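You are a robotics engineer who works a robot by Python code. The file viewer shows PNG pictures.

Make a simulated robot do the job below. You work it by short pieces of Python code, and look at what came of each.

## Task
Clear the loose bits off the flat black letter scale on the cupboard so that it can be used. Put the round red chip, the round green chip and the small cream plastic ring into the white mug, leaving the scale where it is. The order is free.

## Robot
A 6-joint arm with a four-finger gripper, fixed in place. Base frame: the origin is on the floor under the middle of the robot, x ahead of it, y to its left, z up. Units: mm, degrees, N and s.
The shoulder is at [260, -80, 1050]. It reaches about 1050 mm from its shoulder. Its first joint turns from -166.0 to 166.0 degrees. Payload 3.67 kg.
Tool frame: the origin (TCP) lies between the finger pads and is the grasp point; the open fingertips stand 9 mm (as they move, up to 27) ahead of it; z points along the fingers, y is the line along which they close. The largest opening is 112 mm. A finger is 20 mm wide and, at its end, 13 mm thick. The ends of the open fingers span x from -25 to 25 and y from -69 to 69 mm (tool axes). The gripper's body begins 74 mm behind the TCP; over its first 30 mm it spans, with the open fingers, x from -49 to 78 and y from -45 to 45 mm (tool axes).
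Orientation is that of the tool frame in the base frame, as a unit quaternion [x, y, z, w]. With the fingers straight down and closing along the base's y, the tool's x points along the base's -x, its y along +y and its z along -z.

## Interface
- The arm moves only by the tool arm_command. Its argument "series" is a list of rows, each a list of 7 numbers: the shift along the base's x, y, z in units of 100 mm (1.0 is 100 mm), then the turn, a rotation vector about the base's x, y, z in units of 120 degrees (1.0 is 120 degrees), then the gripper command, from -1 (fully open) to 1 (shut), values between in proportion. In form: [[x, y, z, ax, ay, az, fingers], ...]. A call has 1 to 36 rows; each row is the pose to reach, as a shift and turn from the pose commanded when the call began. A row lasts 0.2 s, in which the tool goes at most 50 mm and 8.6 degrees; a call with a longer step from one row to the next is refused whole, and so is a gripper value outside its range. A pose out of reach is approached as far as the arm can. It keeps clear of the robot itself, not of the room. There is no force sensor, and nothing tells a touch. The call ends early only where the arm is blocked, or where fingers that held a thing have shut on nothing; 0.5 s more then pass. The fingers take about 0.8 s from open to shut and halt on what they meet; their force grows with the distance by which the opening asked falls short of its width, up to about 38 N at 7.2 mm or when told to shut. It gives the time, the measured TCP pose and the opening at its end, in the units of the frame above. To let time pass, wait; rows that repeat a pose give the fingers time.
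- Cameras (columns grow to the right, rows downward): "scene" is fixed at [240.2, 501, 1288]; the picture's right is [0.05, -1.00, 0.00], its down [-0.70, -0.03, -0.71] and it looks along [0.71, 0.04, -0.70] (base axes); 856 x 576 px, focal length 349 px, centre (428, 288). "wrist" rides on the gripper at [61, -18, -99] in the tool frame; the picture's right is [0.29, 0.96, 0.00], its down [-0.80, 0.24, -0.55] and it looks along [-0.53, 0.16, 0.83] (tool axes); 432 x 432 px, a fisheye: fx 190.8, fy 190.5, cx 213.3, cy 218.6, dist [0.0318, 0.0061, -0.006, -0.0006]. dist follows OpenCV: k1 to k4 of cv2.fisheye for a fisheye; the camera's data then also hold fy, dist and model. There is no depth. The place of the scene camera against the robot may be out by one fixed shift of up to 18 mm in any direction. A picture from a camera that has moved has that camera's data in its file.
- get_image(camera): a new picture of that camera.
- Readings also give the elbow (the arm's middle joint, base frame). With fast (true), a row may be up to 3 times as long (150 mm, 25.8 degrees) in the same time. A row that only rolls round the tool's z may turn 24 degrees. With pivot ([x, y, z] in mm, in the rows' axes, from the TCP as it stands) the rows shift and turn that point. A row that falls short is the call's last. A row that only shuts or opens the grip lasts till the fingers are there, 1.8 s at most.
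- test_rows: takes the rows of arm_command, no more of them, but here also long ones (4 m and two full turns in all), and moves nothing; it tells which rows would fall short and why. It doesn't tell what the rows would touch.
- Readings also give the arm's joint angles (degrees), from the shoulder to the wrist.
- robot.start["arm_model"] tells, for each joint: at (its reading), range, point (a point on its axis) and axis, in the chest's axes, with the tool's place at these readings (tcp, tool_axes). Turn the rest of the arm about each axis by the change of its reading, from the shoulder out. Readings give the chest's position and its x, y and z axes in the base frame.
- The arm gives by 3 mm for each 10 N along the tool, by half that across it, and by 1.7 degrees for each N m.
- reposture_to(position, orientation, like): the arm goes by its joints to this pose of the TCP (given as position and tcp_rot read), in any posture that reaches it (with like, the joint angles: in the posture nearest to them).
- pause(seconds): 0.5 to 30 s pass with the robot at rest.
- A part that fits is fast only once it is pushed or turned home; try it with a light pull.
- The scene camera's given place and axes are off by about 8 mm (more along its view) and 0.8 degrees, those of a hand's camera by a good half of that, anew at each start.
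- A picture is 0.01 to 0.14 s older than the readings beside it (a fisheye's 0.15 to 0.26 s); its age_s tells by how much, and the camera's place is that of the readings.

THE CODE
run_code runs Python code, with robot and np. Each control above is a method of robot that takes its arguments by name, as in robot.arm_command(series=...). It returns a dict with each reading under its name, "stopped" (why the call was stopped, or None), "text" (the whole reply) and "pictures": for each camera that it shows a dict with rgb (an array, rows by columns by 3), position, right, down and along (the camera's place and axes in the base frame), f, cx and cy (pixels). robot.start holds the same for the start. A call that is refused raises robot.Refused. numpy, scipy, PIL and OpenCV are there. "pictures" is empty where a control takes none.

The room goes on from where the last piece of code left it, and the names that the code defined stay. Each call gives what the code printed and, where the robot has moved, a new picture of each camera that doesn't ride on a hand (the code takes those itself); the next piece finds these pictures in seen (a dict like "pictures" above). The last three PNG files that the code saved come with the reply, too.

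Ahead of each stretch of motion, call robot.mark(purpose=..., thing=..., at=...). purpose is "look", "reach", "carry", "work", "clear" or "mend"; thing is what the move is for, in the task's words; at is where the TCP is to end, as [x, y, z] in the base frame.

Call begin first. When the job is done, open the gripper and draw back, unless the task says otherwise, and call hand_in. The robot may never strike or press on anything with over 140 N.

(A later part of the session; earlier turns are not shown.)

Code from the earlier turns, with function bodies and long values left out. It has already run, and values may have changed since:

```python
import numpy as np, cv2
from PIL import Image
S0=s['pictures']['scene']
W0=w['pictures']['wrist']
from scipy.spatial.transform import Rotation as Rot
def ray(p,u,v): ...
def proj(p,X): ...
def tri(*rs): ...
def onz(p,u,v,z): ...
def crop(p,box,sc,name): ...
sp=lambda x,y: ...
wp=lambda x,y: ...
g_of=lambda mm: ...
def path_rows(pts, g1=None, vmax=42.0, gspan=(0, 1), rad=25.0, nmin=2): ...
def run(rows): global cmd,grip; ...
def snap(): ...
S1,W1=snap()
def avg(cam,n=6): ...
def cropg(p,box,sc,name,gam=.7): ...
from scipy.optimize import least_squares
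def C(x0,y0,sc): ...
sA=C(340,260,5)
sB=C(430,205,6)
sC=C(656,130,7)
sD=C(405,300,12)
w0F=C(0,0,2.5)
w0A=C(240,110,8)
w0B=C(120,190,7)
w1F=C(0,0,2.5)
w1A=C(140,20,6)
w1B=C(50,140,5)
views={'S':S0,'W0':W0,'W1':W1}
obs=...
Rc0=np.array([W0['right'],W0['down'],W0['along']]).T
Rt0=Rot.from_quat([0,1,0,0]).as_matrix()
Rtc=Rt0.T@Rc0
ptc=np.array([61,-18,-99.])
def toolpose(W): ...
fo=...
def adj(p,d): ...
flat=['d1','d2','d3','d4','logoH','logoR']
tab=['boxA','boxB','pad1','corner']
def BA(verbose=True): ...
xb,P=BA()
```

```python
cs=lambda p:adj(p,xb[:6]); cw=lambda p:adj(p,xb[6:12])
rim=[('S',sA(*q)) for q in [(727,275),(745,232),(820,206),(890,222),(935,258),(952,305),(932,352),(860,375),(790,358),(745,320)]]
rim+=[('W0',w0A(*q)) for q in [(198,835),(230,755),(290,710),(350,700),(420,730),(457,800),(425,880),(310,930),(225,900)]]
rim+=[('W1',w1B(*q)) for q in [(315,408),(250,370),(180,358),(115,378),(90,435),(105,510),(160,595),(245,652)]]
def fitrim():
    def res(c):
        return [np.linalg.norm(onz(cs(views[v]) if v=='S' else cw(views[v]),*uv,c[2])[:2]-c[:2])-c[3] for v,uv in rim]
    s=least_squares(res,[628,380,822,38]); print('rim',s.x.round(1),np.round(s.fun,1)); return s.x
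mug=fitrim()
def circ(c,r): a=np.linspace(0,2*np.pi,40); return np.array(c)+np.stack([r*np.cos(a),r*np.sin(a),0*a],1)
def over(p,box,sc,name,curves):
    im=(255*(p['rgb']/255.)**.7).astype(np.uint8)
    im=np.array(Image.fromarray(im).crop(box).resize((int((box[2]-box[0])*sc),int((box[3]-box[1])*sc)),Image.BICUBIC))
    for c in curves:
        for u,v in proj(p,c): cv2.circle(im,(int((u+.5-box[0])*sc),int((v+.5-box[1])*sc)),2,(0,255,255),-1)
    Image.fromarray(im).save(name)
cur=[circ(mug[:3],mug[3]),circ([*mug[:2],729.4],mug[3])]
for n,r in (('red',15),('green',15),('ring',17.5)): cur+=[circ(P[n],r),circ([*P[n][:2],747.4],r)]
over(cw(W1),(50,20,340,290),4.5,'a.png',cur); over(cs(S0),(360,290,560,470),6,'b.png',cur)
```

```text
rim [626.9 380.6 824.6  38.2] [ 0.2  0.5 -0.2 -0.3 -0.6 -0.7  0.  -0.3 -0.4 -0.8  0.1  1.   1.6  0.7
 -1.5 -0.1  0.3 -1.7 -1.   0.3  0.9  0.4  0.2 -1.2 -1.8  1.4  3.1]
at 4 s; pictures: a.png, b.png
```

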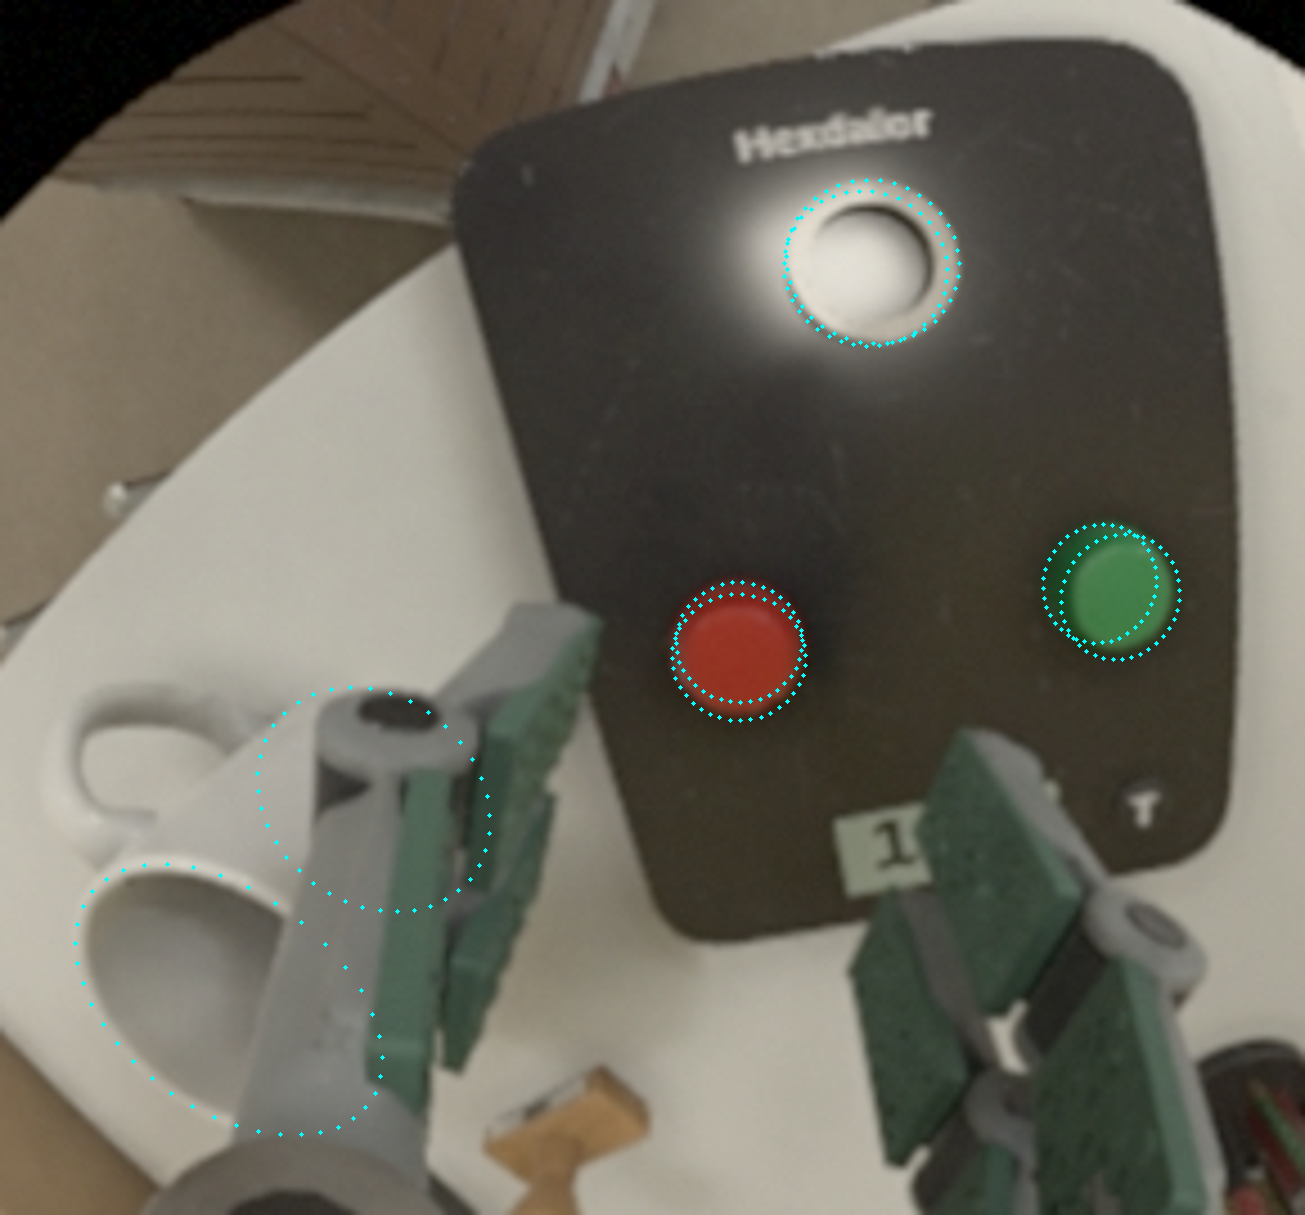

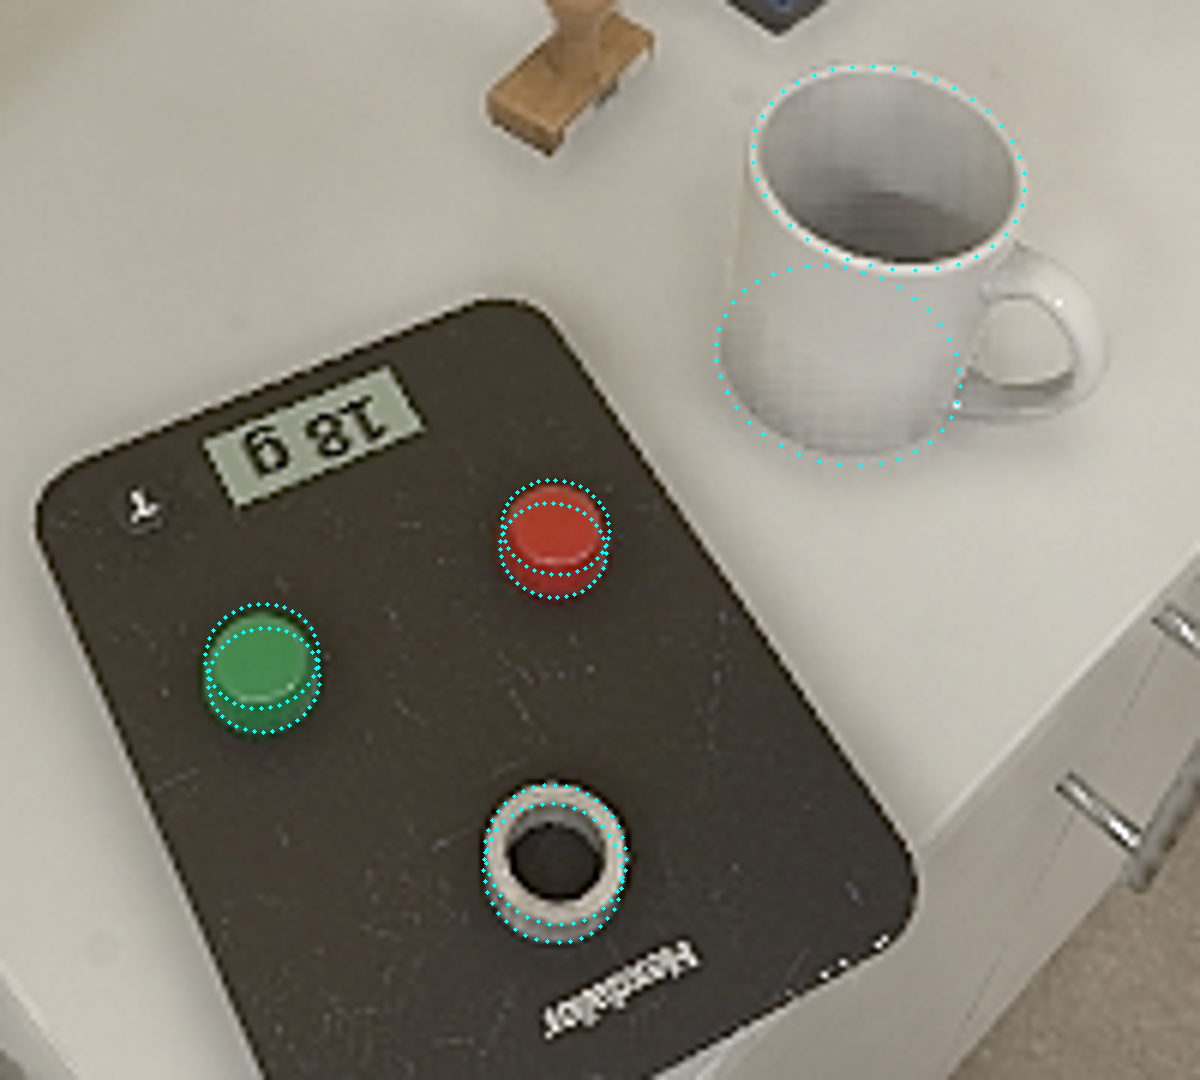

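```python
robot.mark(purpose='reach',thing='round red chip',at=[545,472,777])
r2=run(path_rows([[545,472,777]],vmax=22))
S2,W2=snap(); print(toolpose(W2)[1])
over(cw(W2),(100,0,400,300),4.5,'a.png',cur); cropg(W2,(100,0,400,300),4.5,'b.png'); cropg(S2,(405,320,515,420),12,'c.png')
```

```text
stopped None t 5.1 pos [542.7, 472.3, 777.1] cmd [545. 472. 777.] rot [0.001, 1.0, -0.002, -0.001] open 55.6
[543.77297805 471.92080849 776.2481233 ]
at 5 s; pictures: scene, a.png, b.png, c.png
```

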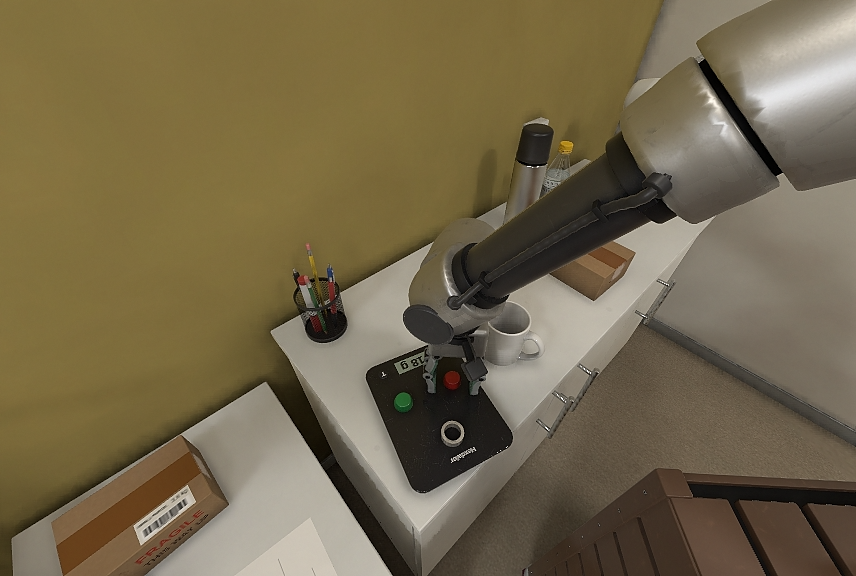

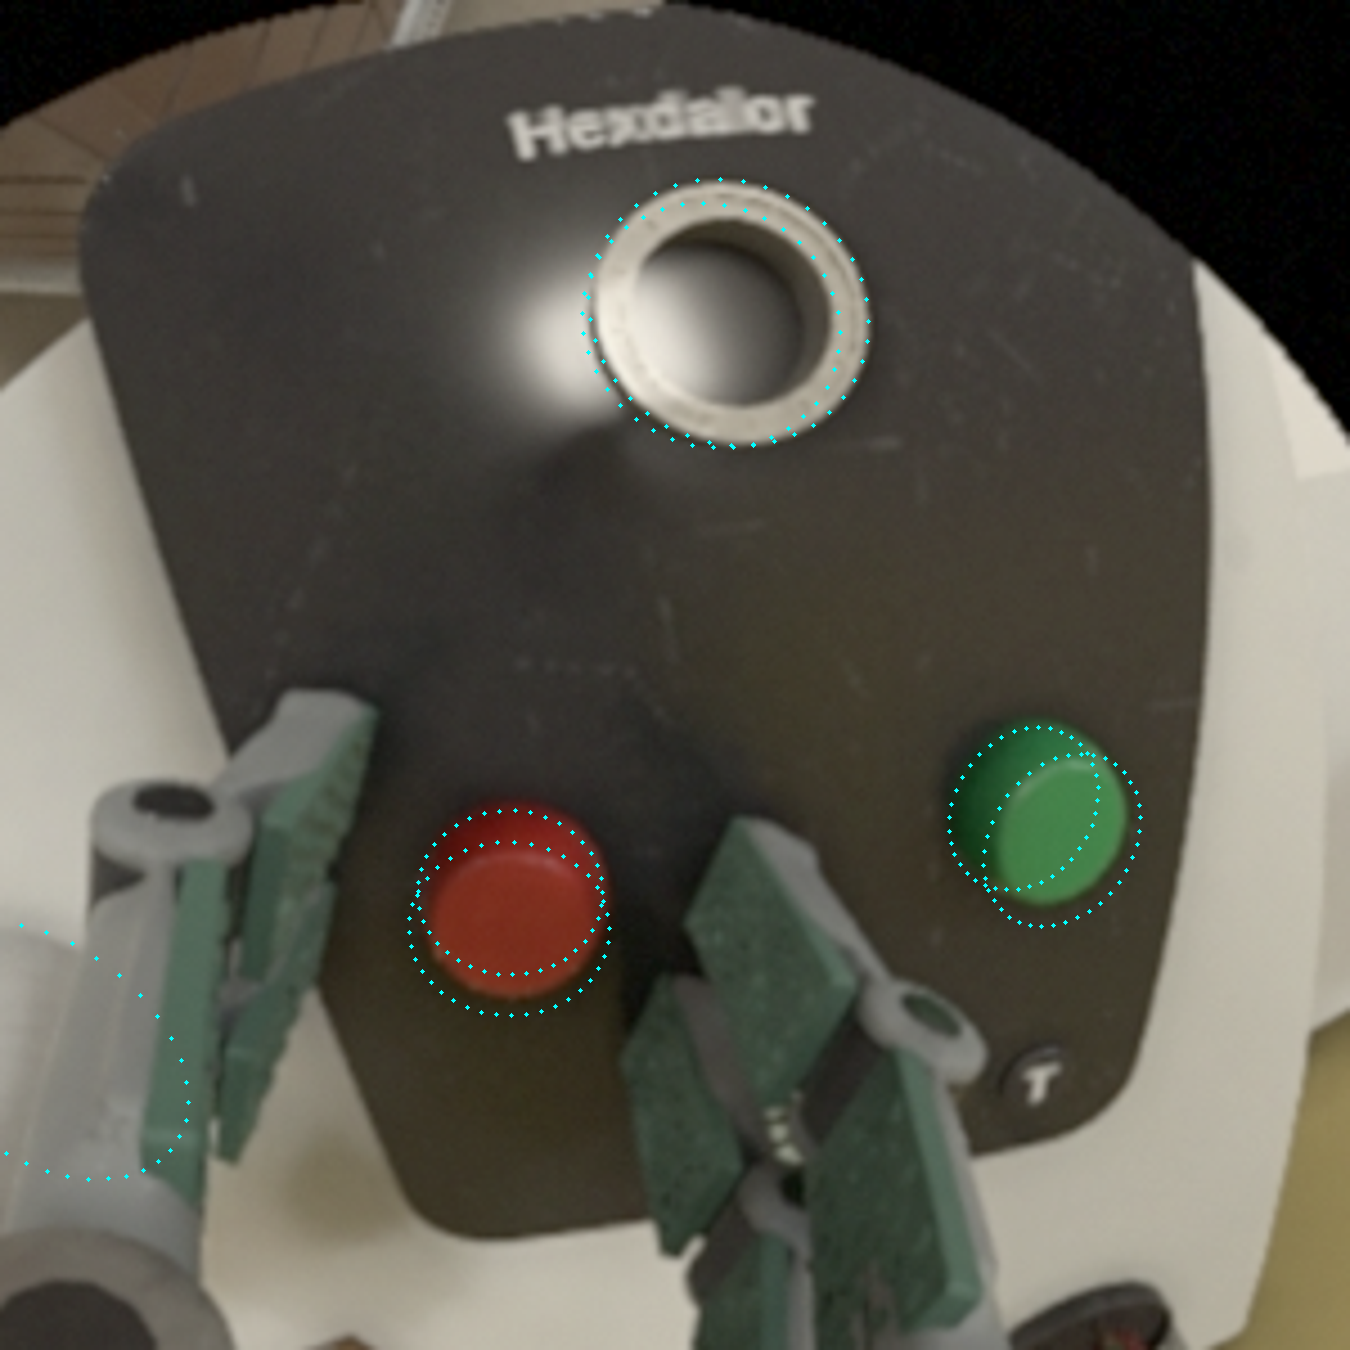

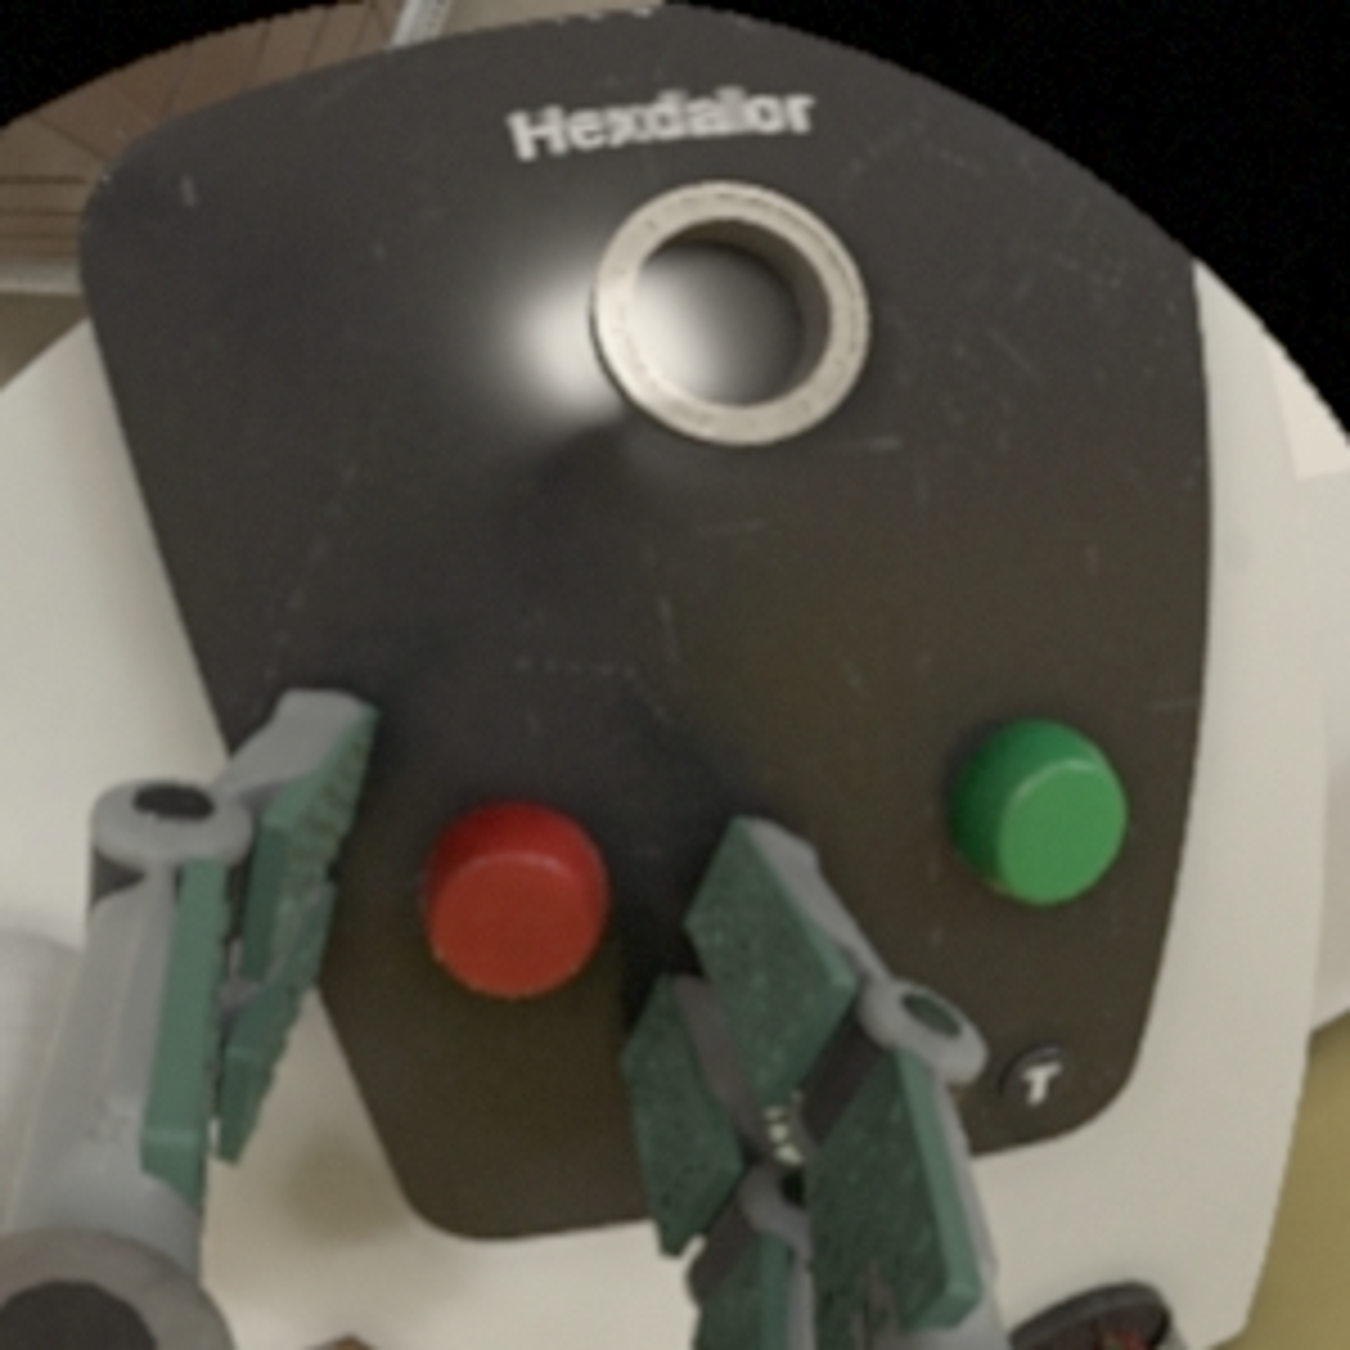

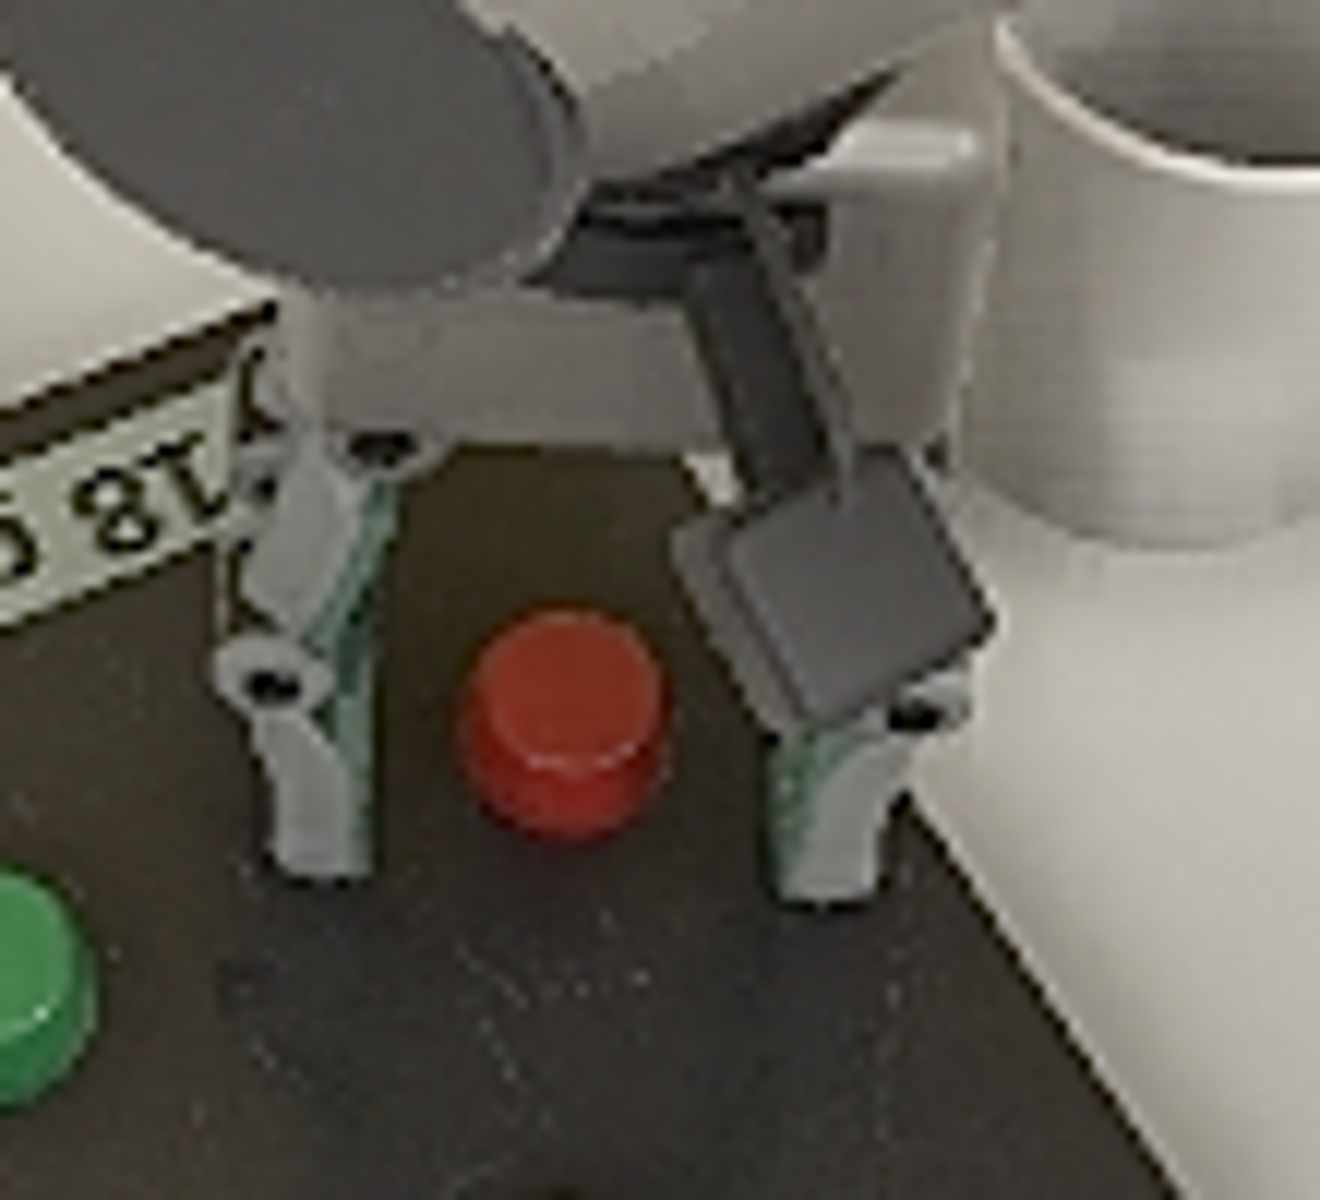

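```python
w2A=C(100,0,4.5); sE=C(405,320,12)
views['W2']=W2
obs['red']['W2']=w2A(513,927); obs['green']['W2']=w2A(1062,832); obs['ring']['W2']=w2A(732,313); obs['T']['W2']=w2A(1040,1082)
obs['logoH']['W2']=w2A(512,137); obs['logoR']['W2']=w2A(812,112)
obs['scr']={'W1':w1A(163,232),'W2':w2A(189,191)}
obs['scr2']={'W1':w1A(765,453),'W2':w2A(878,443)}
fo+=[('S','W2',2,27.8,1,sE(373,877)),('S','W2',2,-27.8,1,sE(778,897))]
xb,P=BA(); mug=fitrim()
```

```text
rms 0.5871964400425447 max 2.4829245482395663
[-1.950e+00  1.508e+01  7.600e-01 -3.000e-02  4.800e-01 -1.600e-01
 -1.700e-01 -2.240e+00  3.950e+00  1.900e-01 -1.000e-02 -4.500e-01
  2.458e+01  5.160e+00  8.940e+00  2.464e+01  2.600e+01]
[2.13 1.9  0.92 0.18 0.21 0.13 0.29 0.47 0.66 0.14 0.09 0.14 0.25 0.27
 0.5  0.82 2.  ]
red [544.8 472.1 757.1] [1.  0.4 2. ]
green [500.8 550.8 757.4] [0.6 0.9 1.5]
ring [453.1 472.2 756.7] [0.5 0.4 1.4]
T [551.6 590.9 747.4] [0.9 1.2 1.6]
d1 [583.3 509.8 745.6] [0.9 0.7 1.3]
d2 [605.3 522.  745.7] [1.  0.7 1.3]
d3 [553.6 563.3 745.7] [1.1 1.  1.3]
d4 [576.2 575.5 745.7] [1.2 1.2 1.3]
logoH [435.2 438.1 745.5] [0.6 0.6 1.2]
logoR [415.7 474.8 745.8] [0.7 0.5 1.2]
knob [740.1 463.  788.5] [5.3 1.  3.9]
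boxA [767.4 162.7 728.3] [1.8 1.3 1.7]
boxB [899.7 284.4 728.1] [3.  1.5 2. ]
boxC [850.9  71.2 798.4] [4.4 2.5 4. ]
boxD [766.5 163.7 796.4] [2.8 1.5 2.9]
lab [887.7 151.3 797.2] [4.2 1.9 3.6]
lid1 [872.6 489.3 730.1] [3.5 1.6 3.4]
lid2 [944.6 413.  736.8] [4.2 1.7 3.6]
pad1 [771.5 387.6 727.9] [2.  1.3 2. ]
stamp [706.8 470.8 730.4] [2.4 1.2 2.7]
corner [648.9 830.  728.4] [1.7 2.3 1.8]
scr [449.2 393.1 735.4] [1.1 1.7 4.2]
scr2 [458.3 501.6 740.7] [0.9 1.5 4.5]
rim [626.7 380.6 824.2  38.2] [ 0.5  0.6 -0.5 -0.7 -0.9 -1.  -0.  -0.1 -0.1 -0.4  0.3  1.2  1.7  0.8
 -1.5 -0.2  0.  -1.9 -1.  -0.1  0.6  0.1  0.2 -1.  -1.5  1.7  3.3]
at 5 s; pictures: none, as the robot has not moved
```

```python
robot.mark(purpose='reach',thing='round red chip',at=[546,472,775.5])
g=g_of(20)
r=run([[.01,0,-.015,0,0,0,g_of(40)],[.01,0,-.015,0,0,0,g]])
S3,W3=snap()
cropg(W3,(100,100,340,320),5,'b.png'); cropg(S3,(385,320,515,420),10,'c.png')
```

```text
stopped None t 6.6 pos [544.6, 472.1, 775.4] cmd [546.  472.  775.5] rot [0.001, 1.0, 0.002, -0.003] open 27.0
at 7 s; pictures: scene, b.png, c.png
```

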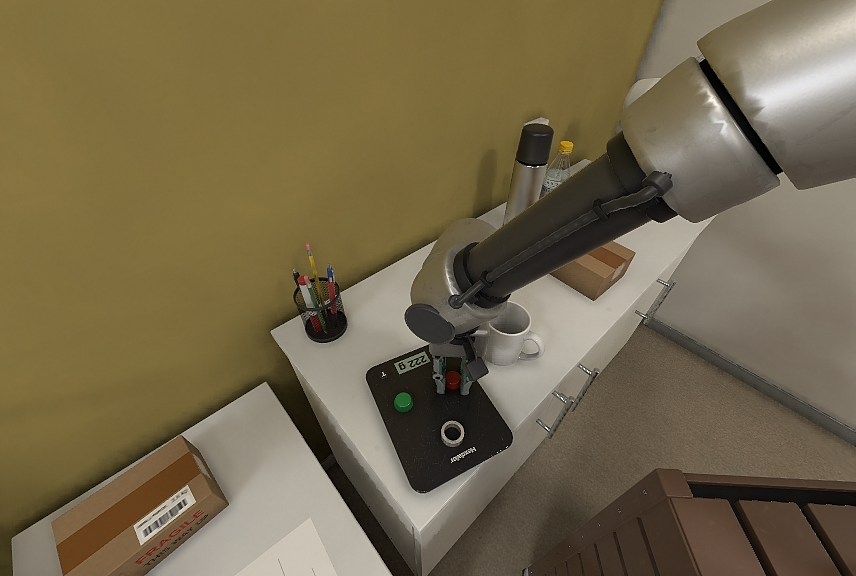

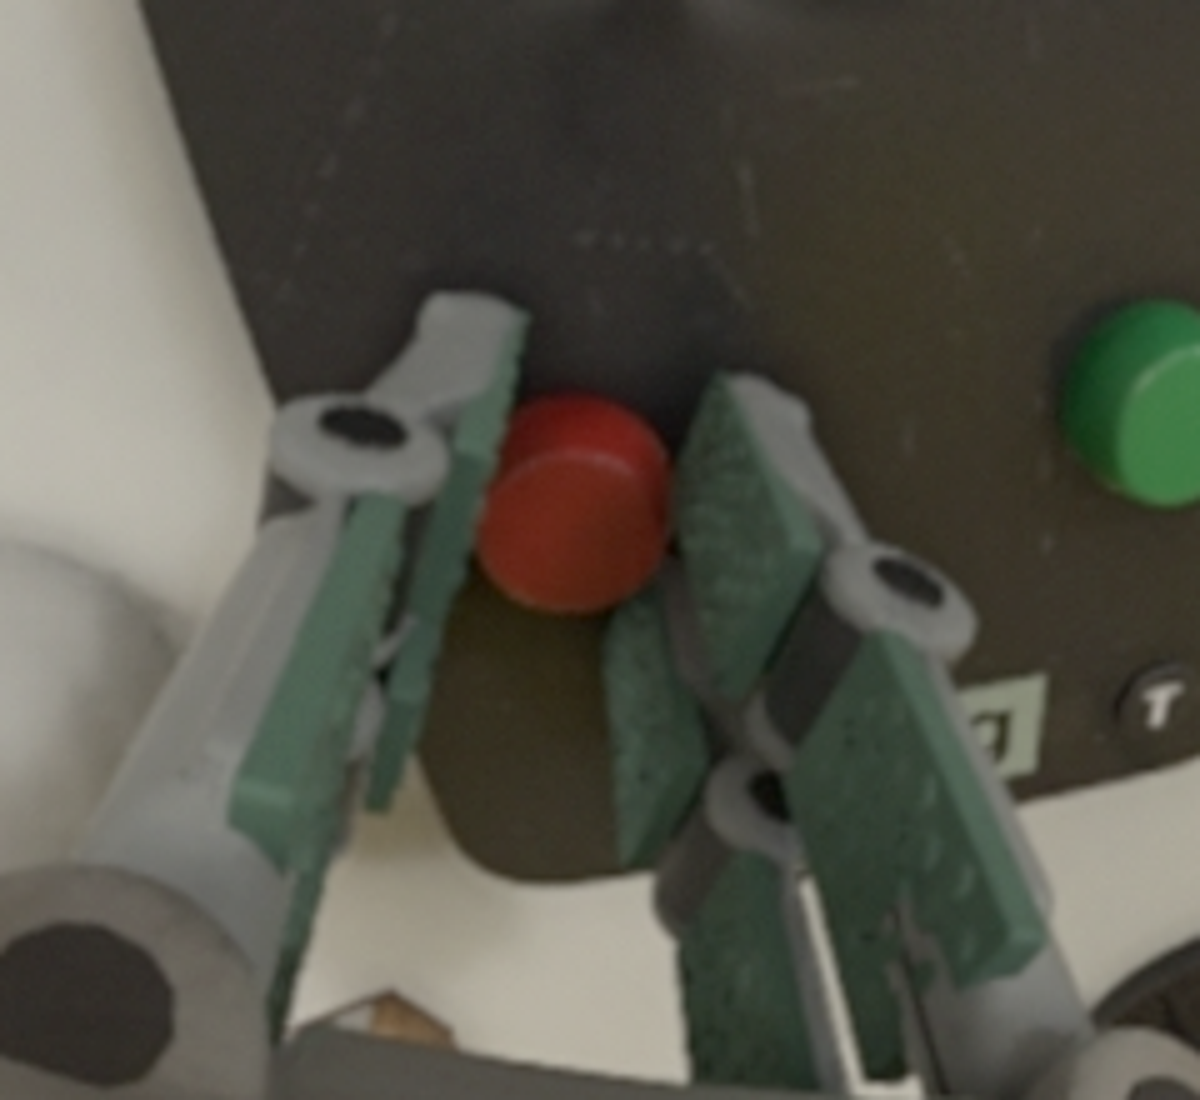

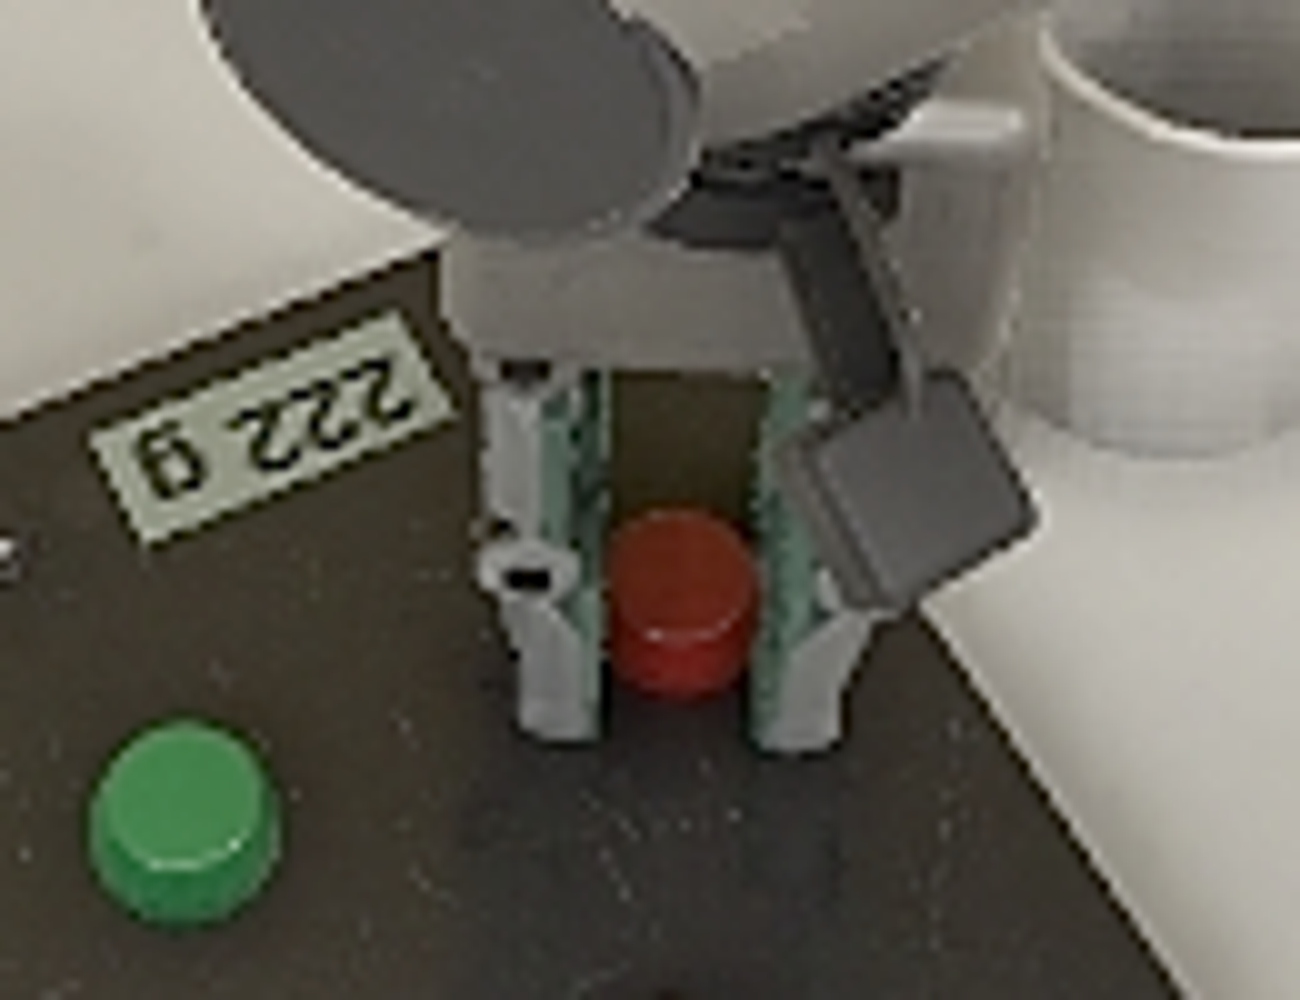

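```python
drop=np.array([627.5,381,857.])
robot.mark(purpose='carry',thing='round red chip',at=drop.tolist())
r=run(path_rows([[547,471,878],[627.5,381,878],drop],vmax=32,rad=45))
S4,W4=snap(); print(toolpose(W4)[1])
cur=[circ(mug[:3],mug[3])]
over(cw(W4),(60,60,380,340),4,'a.png',cur); over(cs(S4),(385,260,565,420),7,'c.png',cur)
```

```text
stopped None t 8.9 pos [626.7, 381.0, 857.4] cmd [627.5 381.  857. ] rot [0.001, 1.0, -0.002, -0.001] open 27.0
[627.5301471  379.94296888 858.37836905]
at 9 s; pictures: scene, a.png, c.png
```

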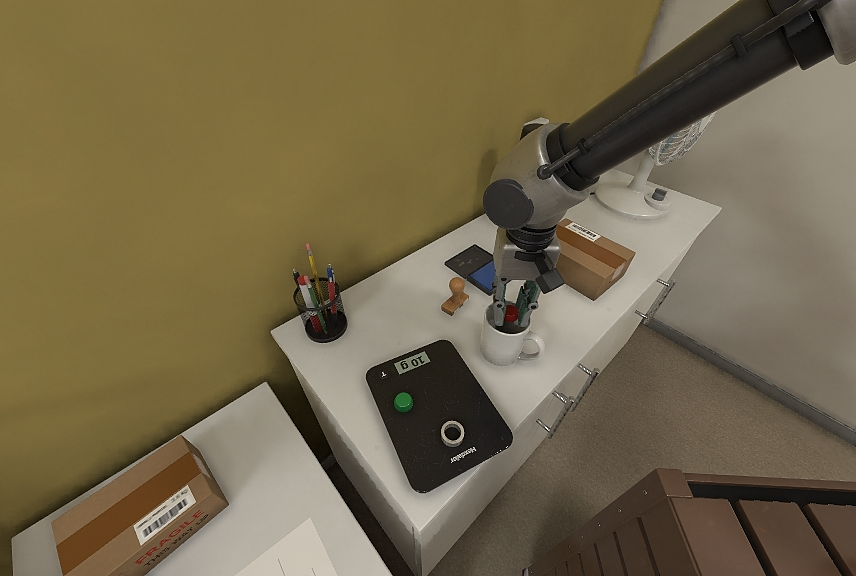

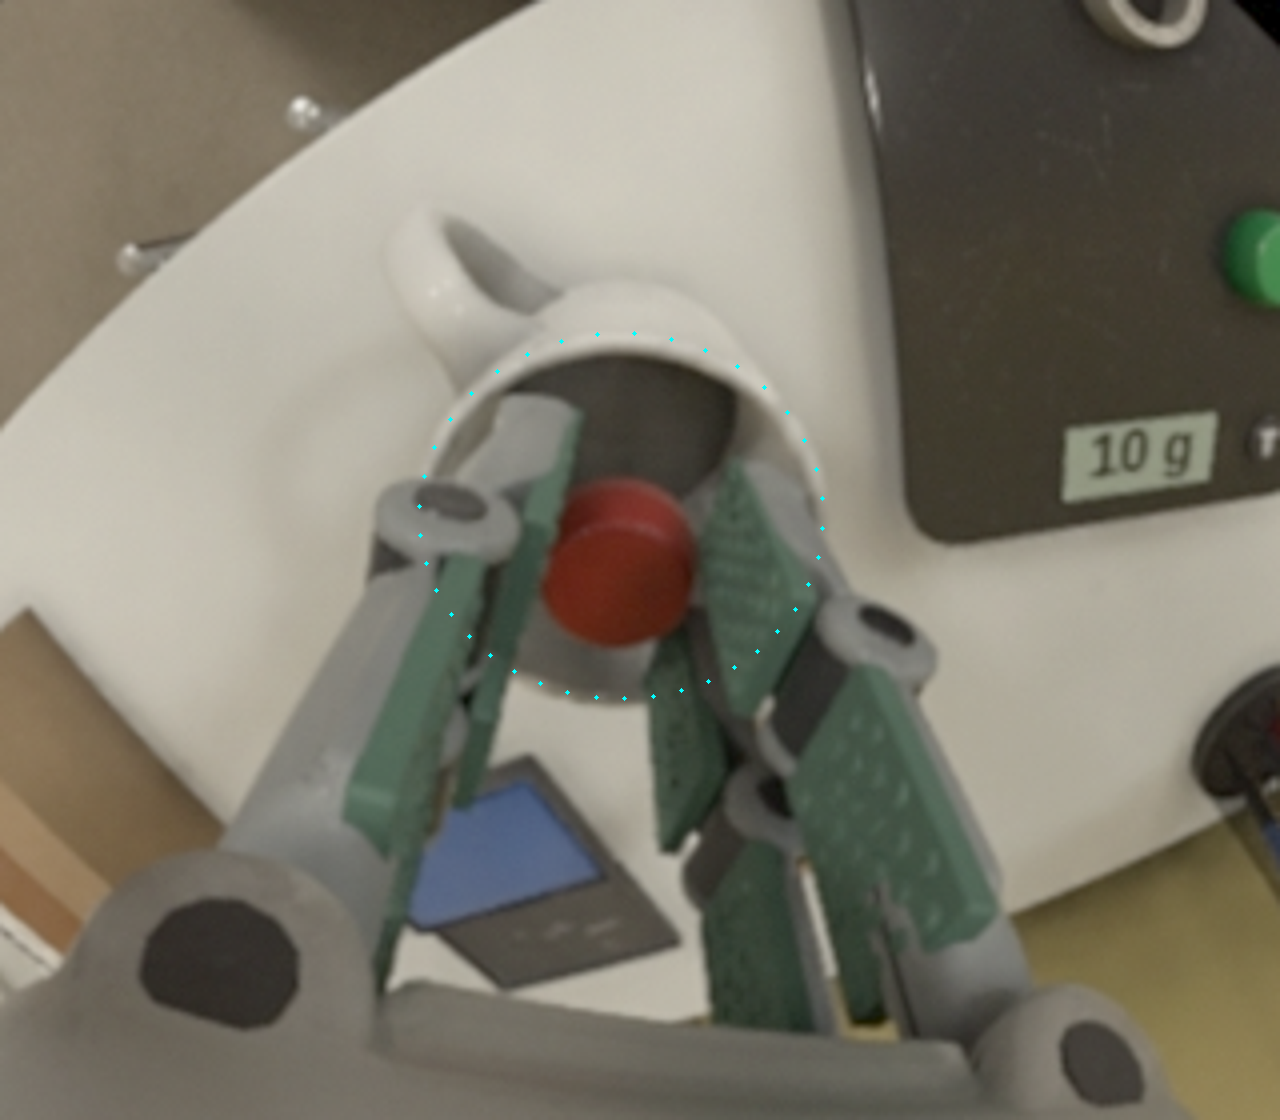

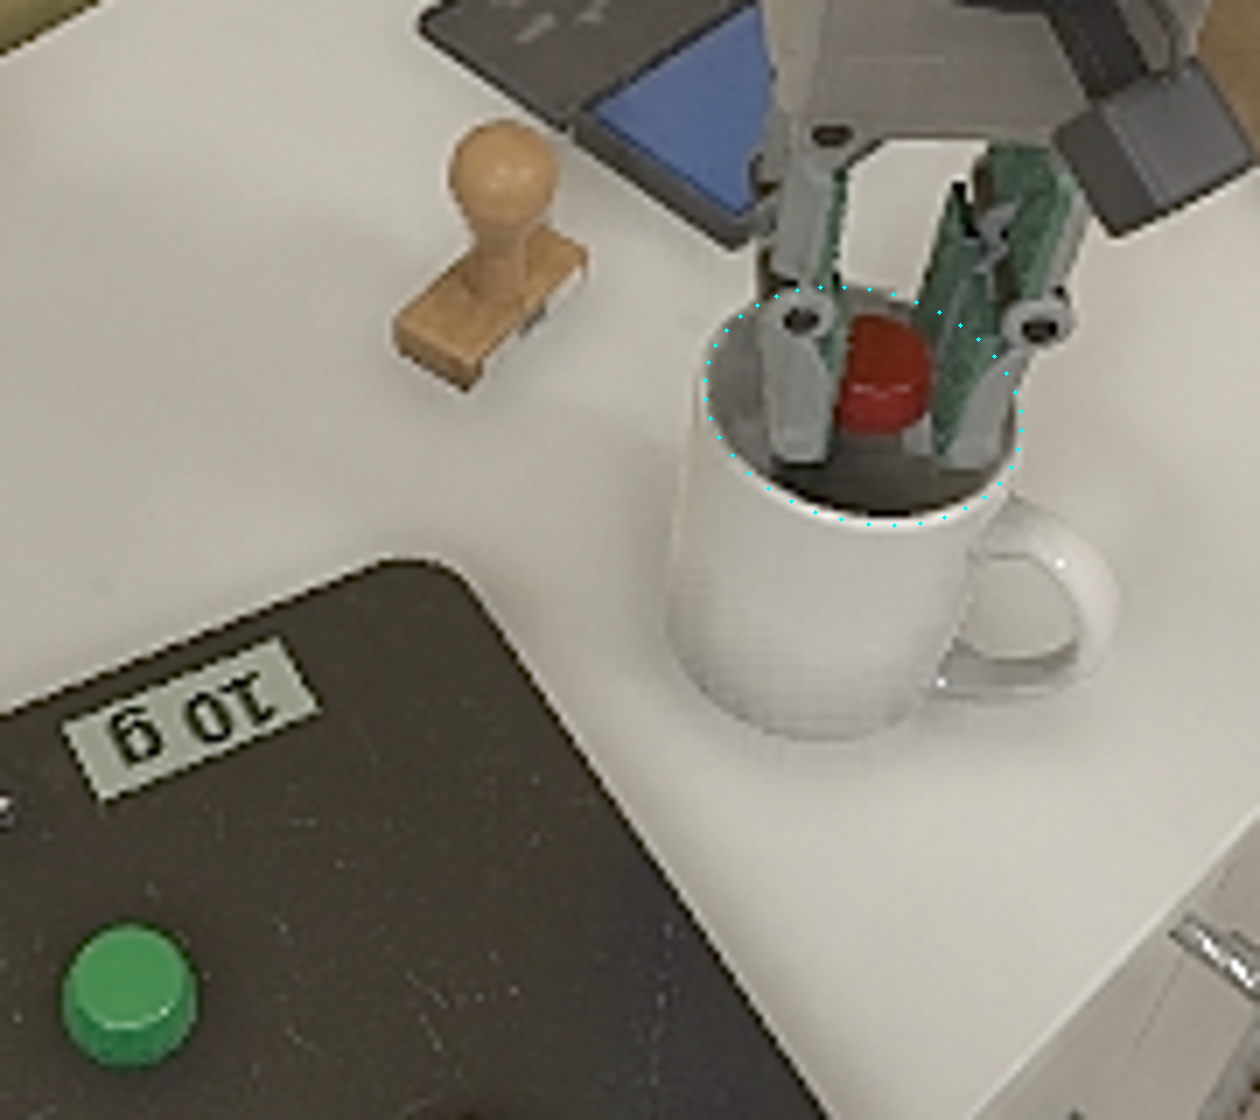

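```python
robot.mark(purpose='clear',thing='round red chip',at=drop.tolist())
r=run([[0,0,0,0,0,0,g_of(56)]])
S5,W5=snap()
cropg(W5,(60,60,380,340),4,'a.png'); cropg(S5,(385,260,565,420),7,'c.png')
```

```text
stopped None t 10.0 pos [627.3, 382.9, 857.1] cmd [627.5 381.  857. ] rot [0.001, 1.0, -0.002, -0.001] open 56.1
at 10 s; pictures: scene, a.png, c.png
```

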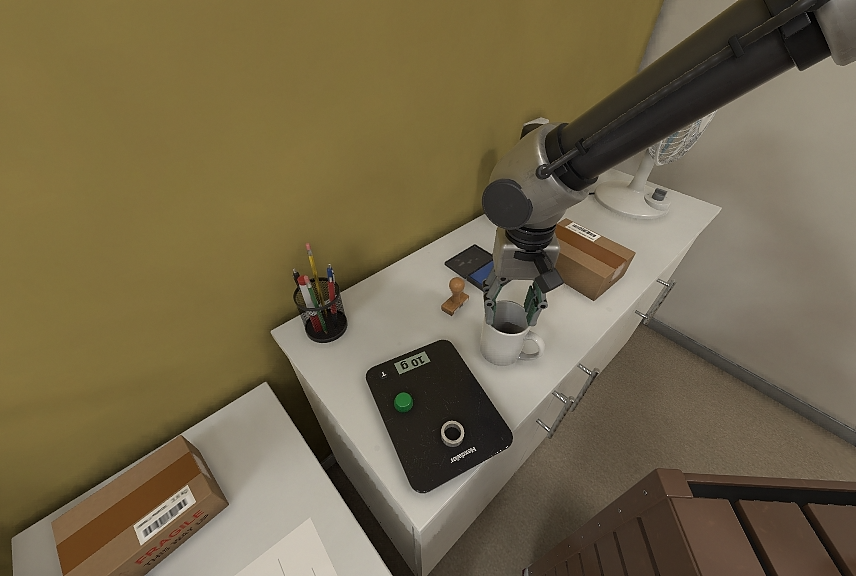

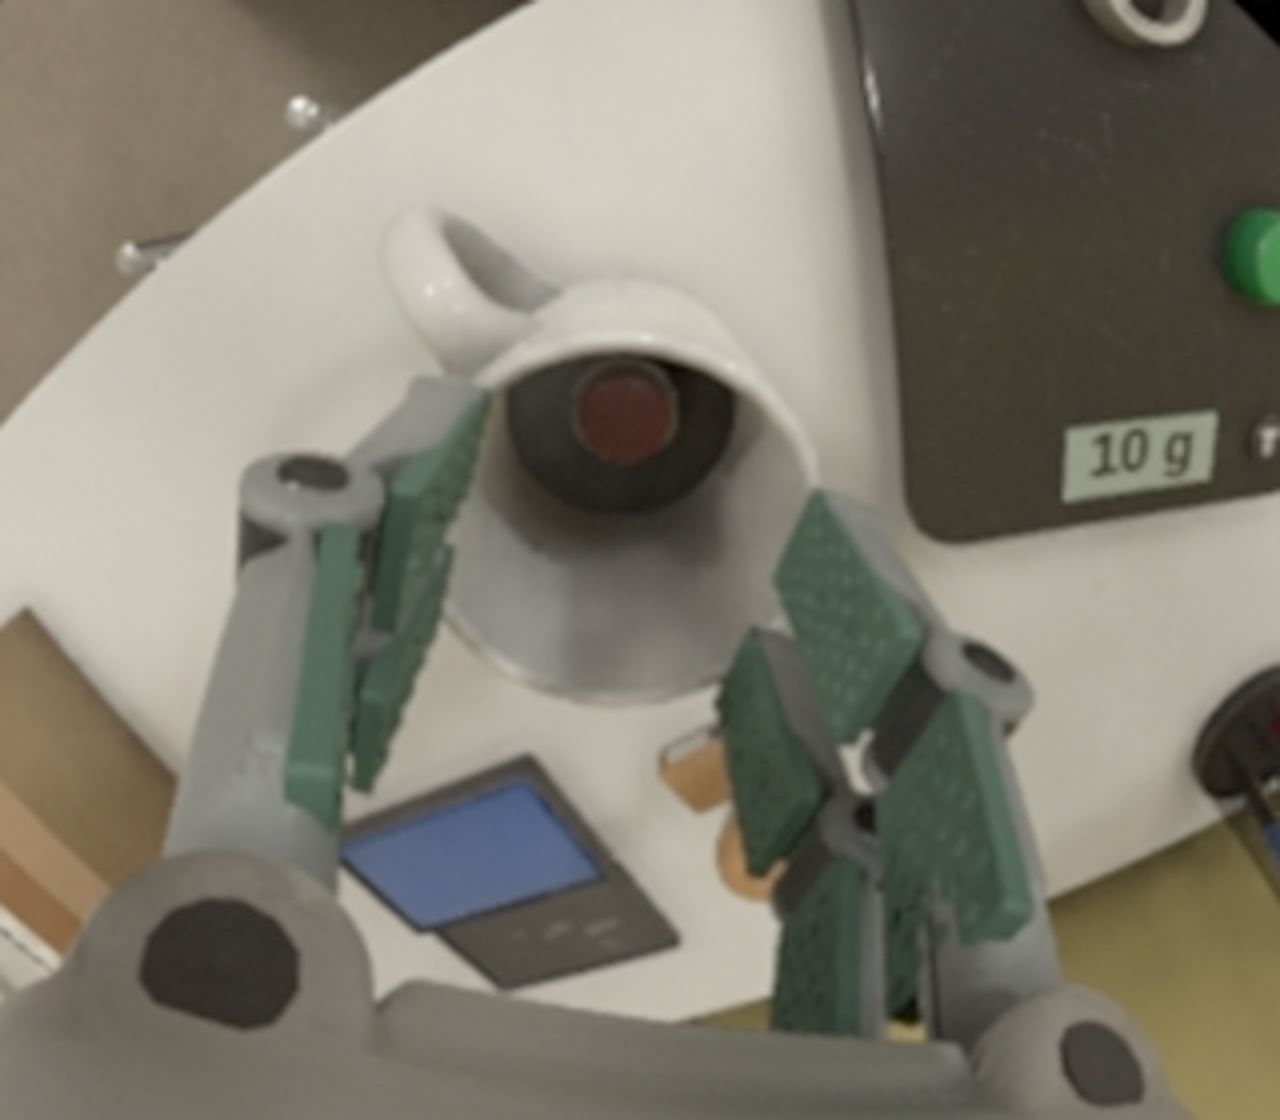

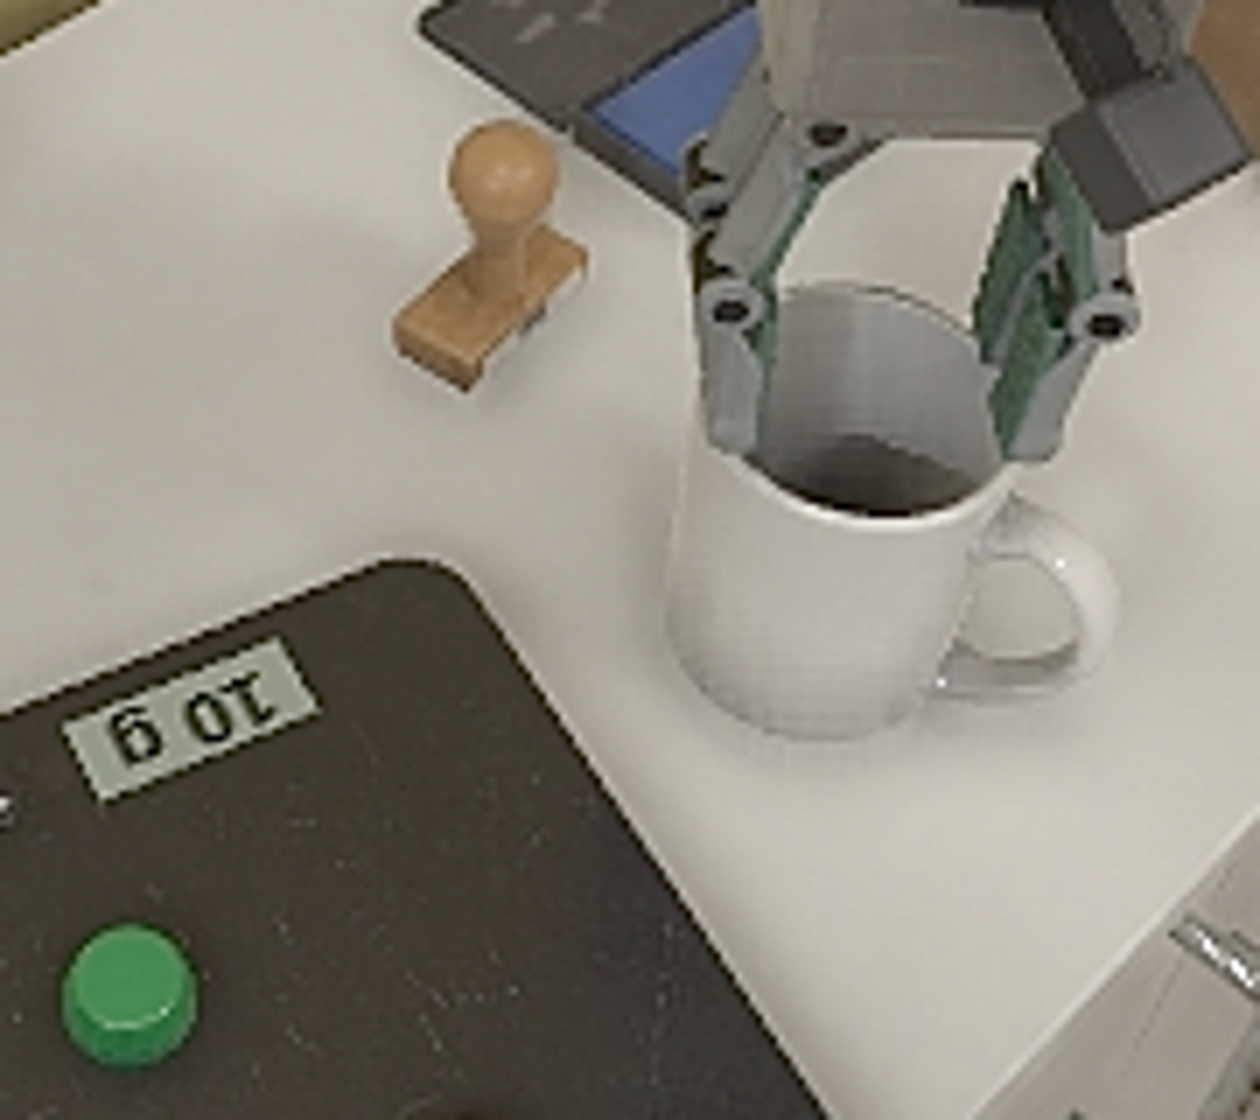

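```python
gp=[501.8,550.8,775.5]
robot.mark(purpose='reach',thing='round green chip',at=gp)
r=run(path_rows([[600,418,873],[gp[0],gp[1],848],gp],vmax=34,rad=40))
S6,W6=snap(); print(toolpose(W6)[1])
Rt,pt=toolpose(W6)
over(cw(W6),(100,100,340,320),5,'a.png',[circ([pt[0],pt[1],757.3],13.5)]); cropg(S6,(350,320,480,440),9,'c.png')
```

```text
stopped None t 12.5 pos [500.6, 551.1, 776.7] cmd [501.8 550.8 775.5] rot [0.001, 1.0, -0.001, -0.001] open 56.1
[500.78898655 548.30357031 777.57735123]
at 13 s; pictures: scene, a.png, c.png
```

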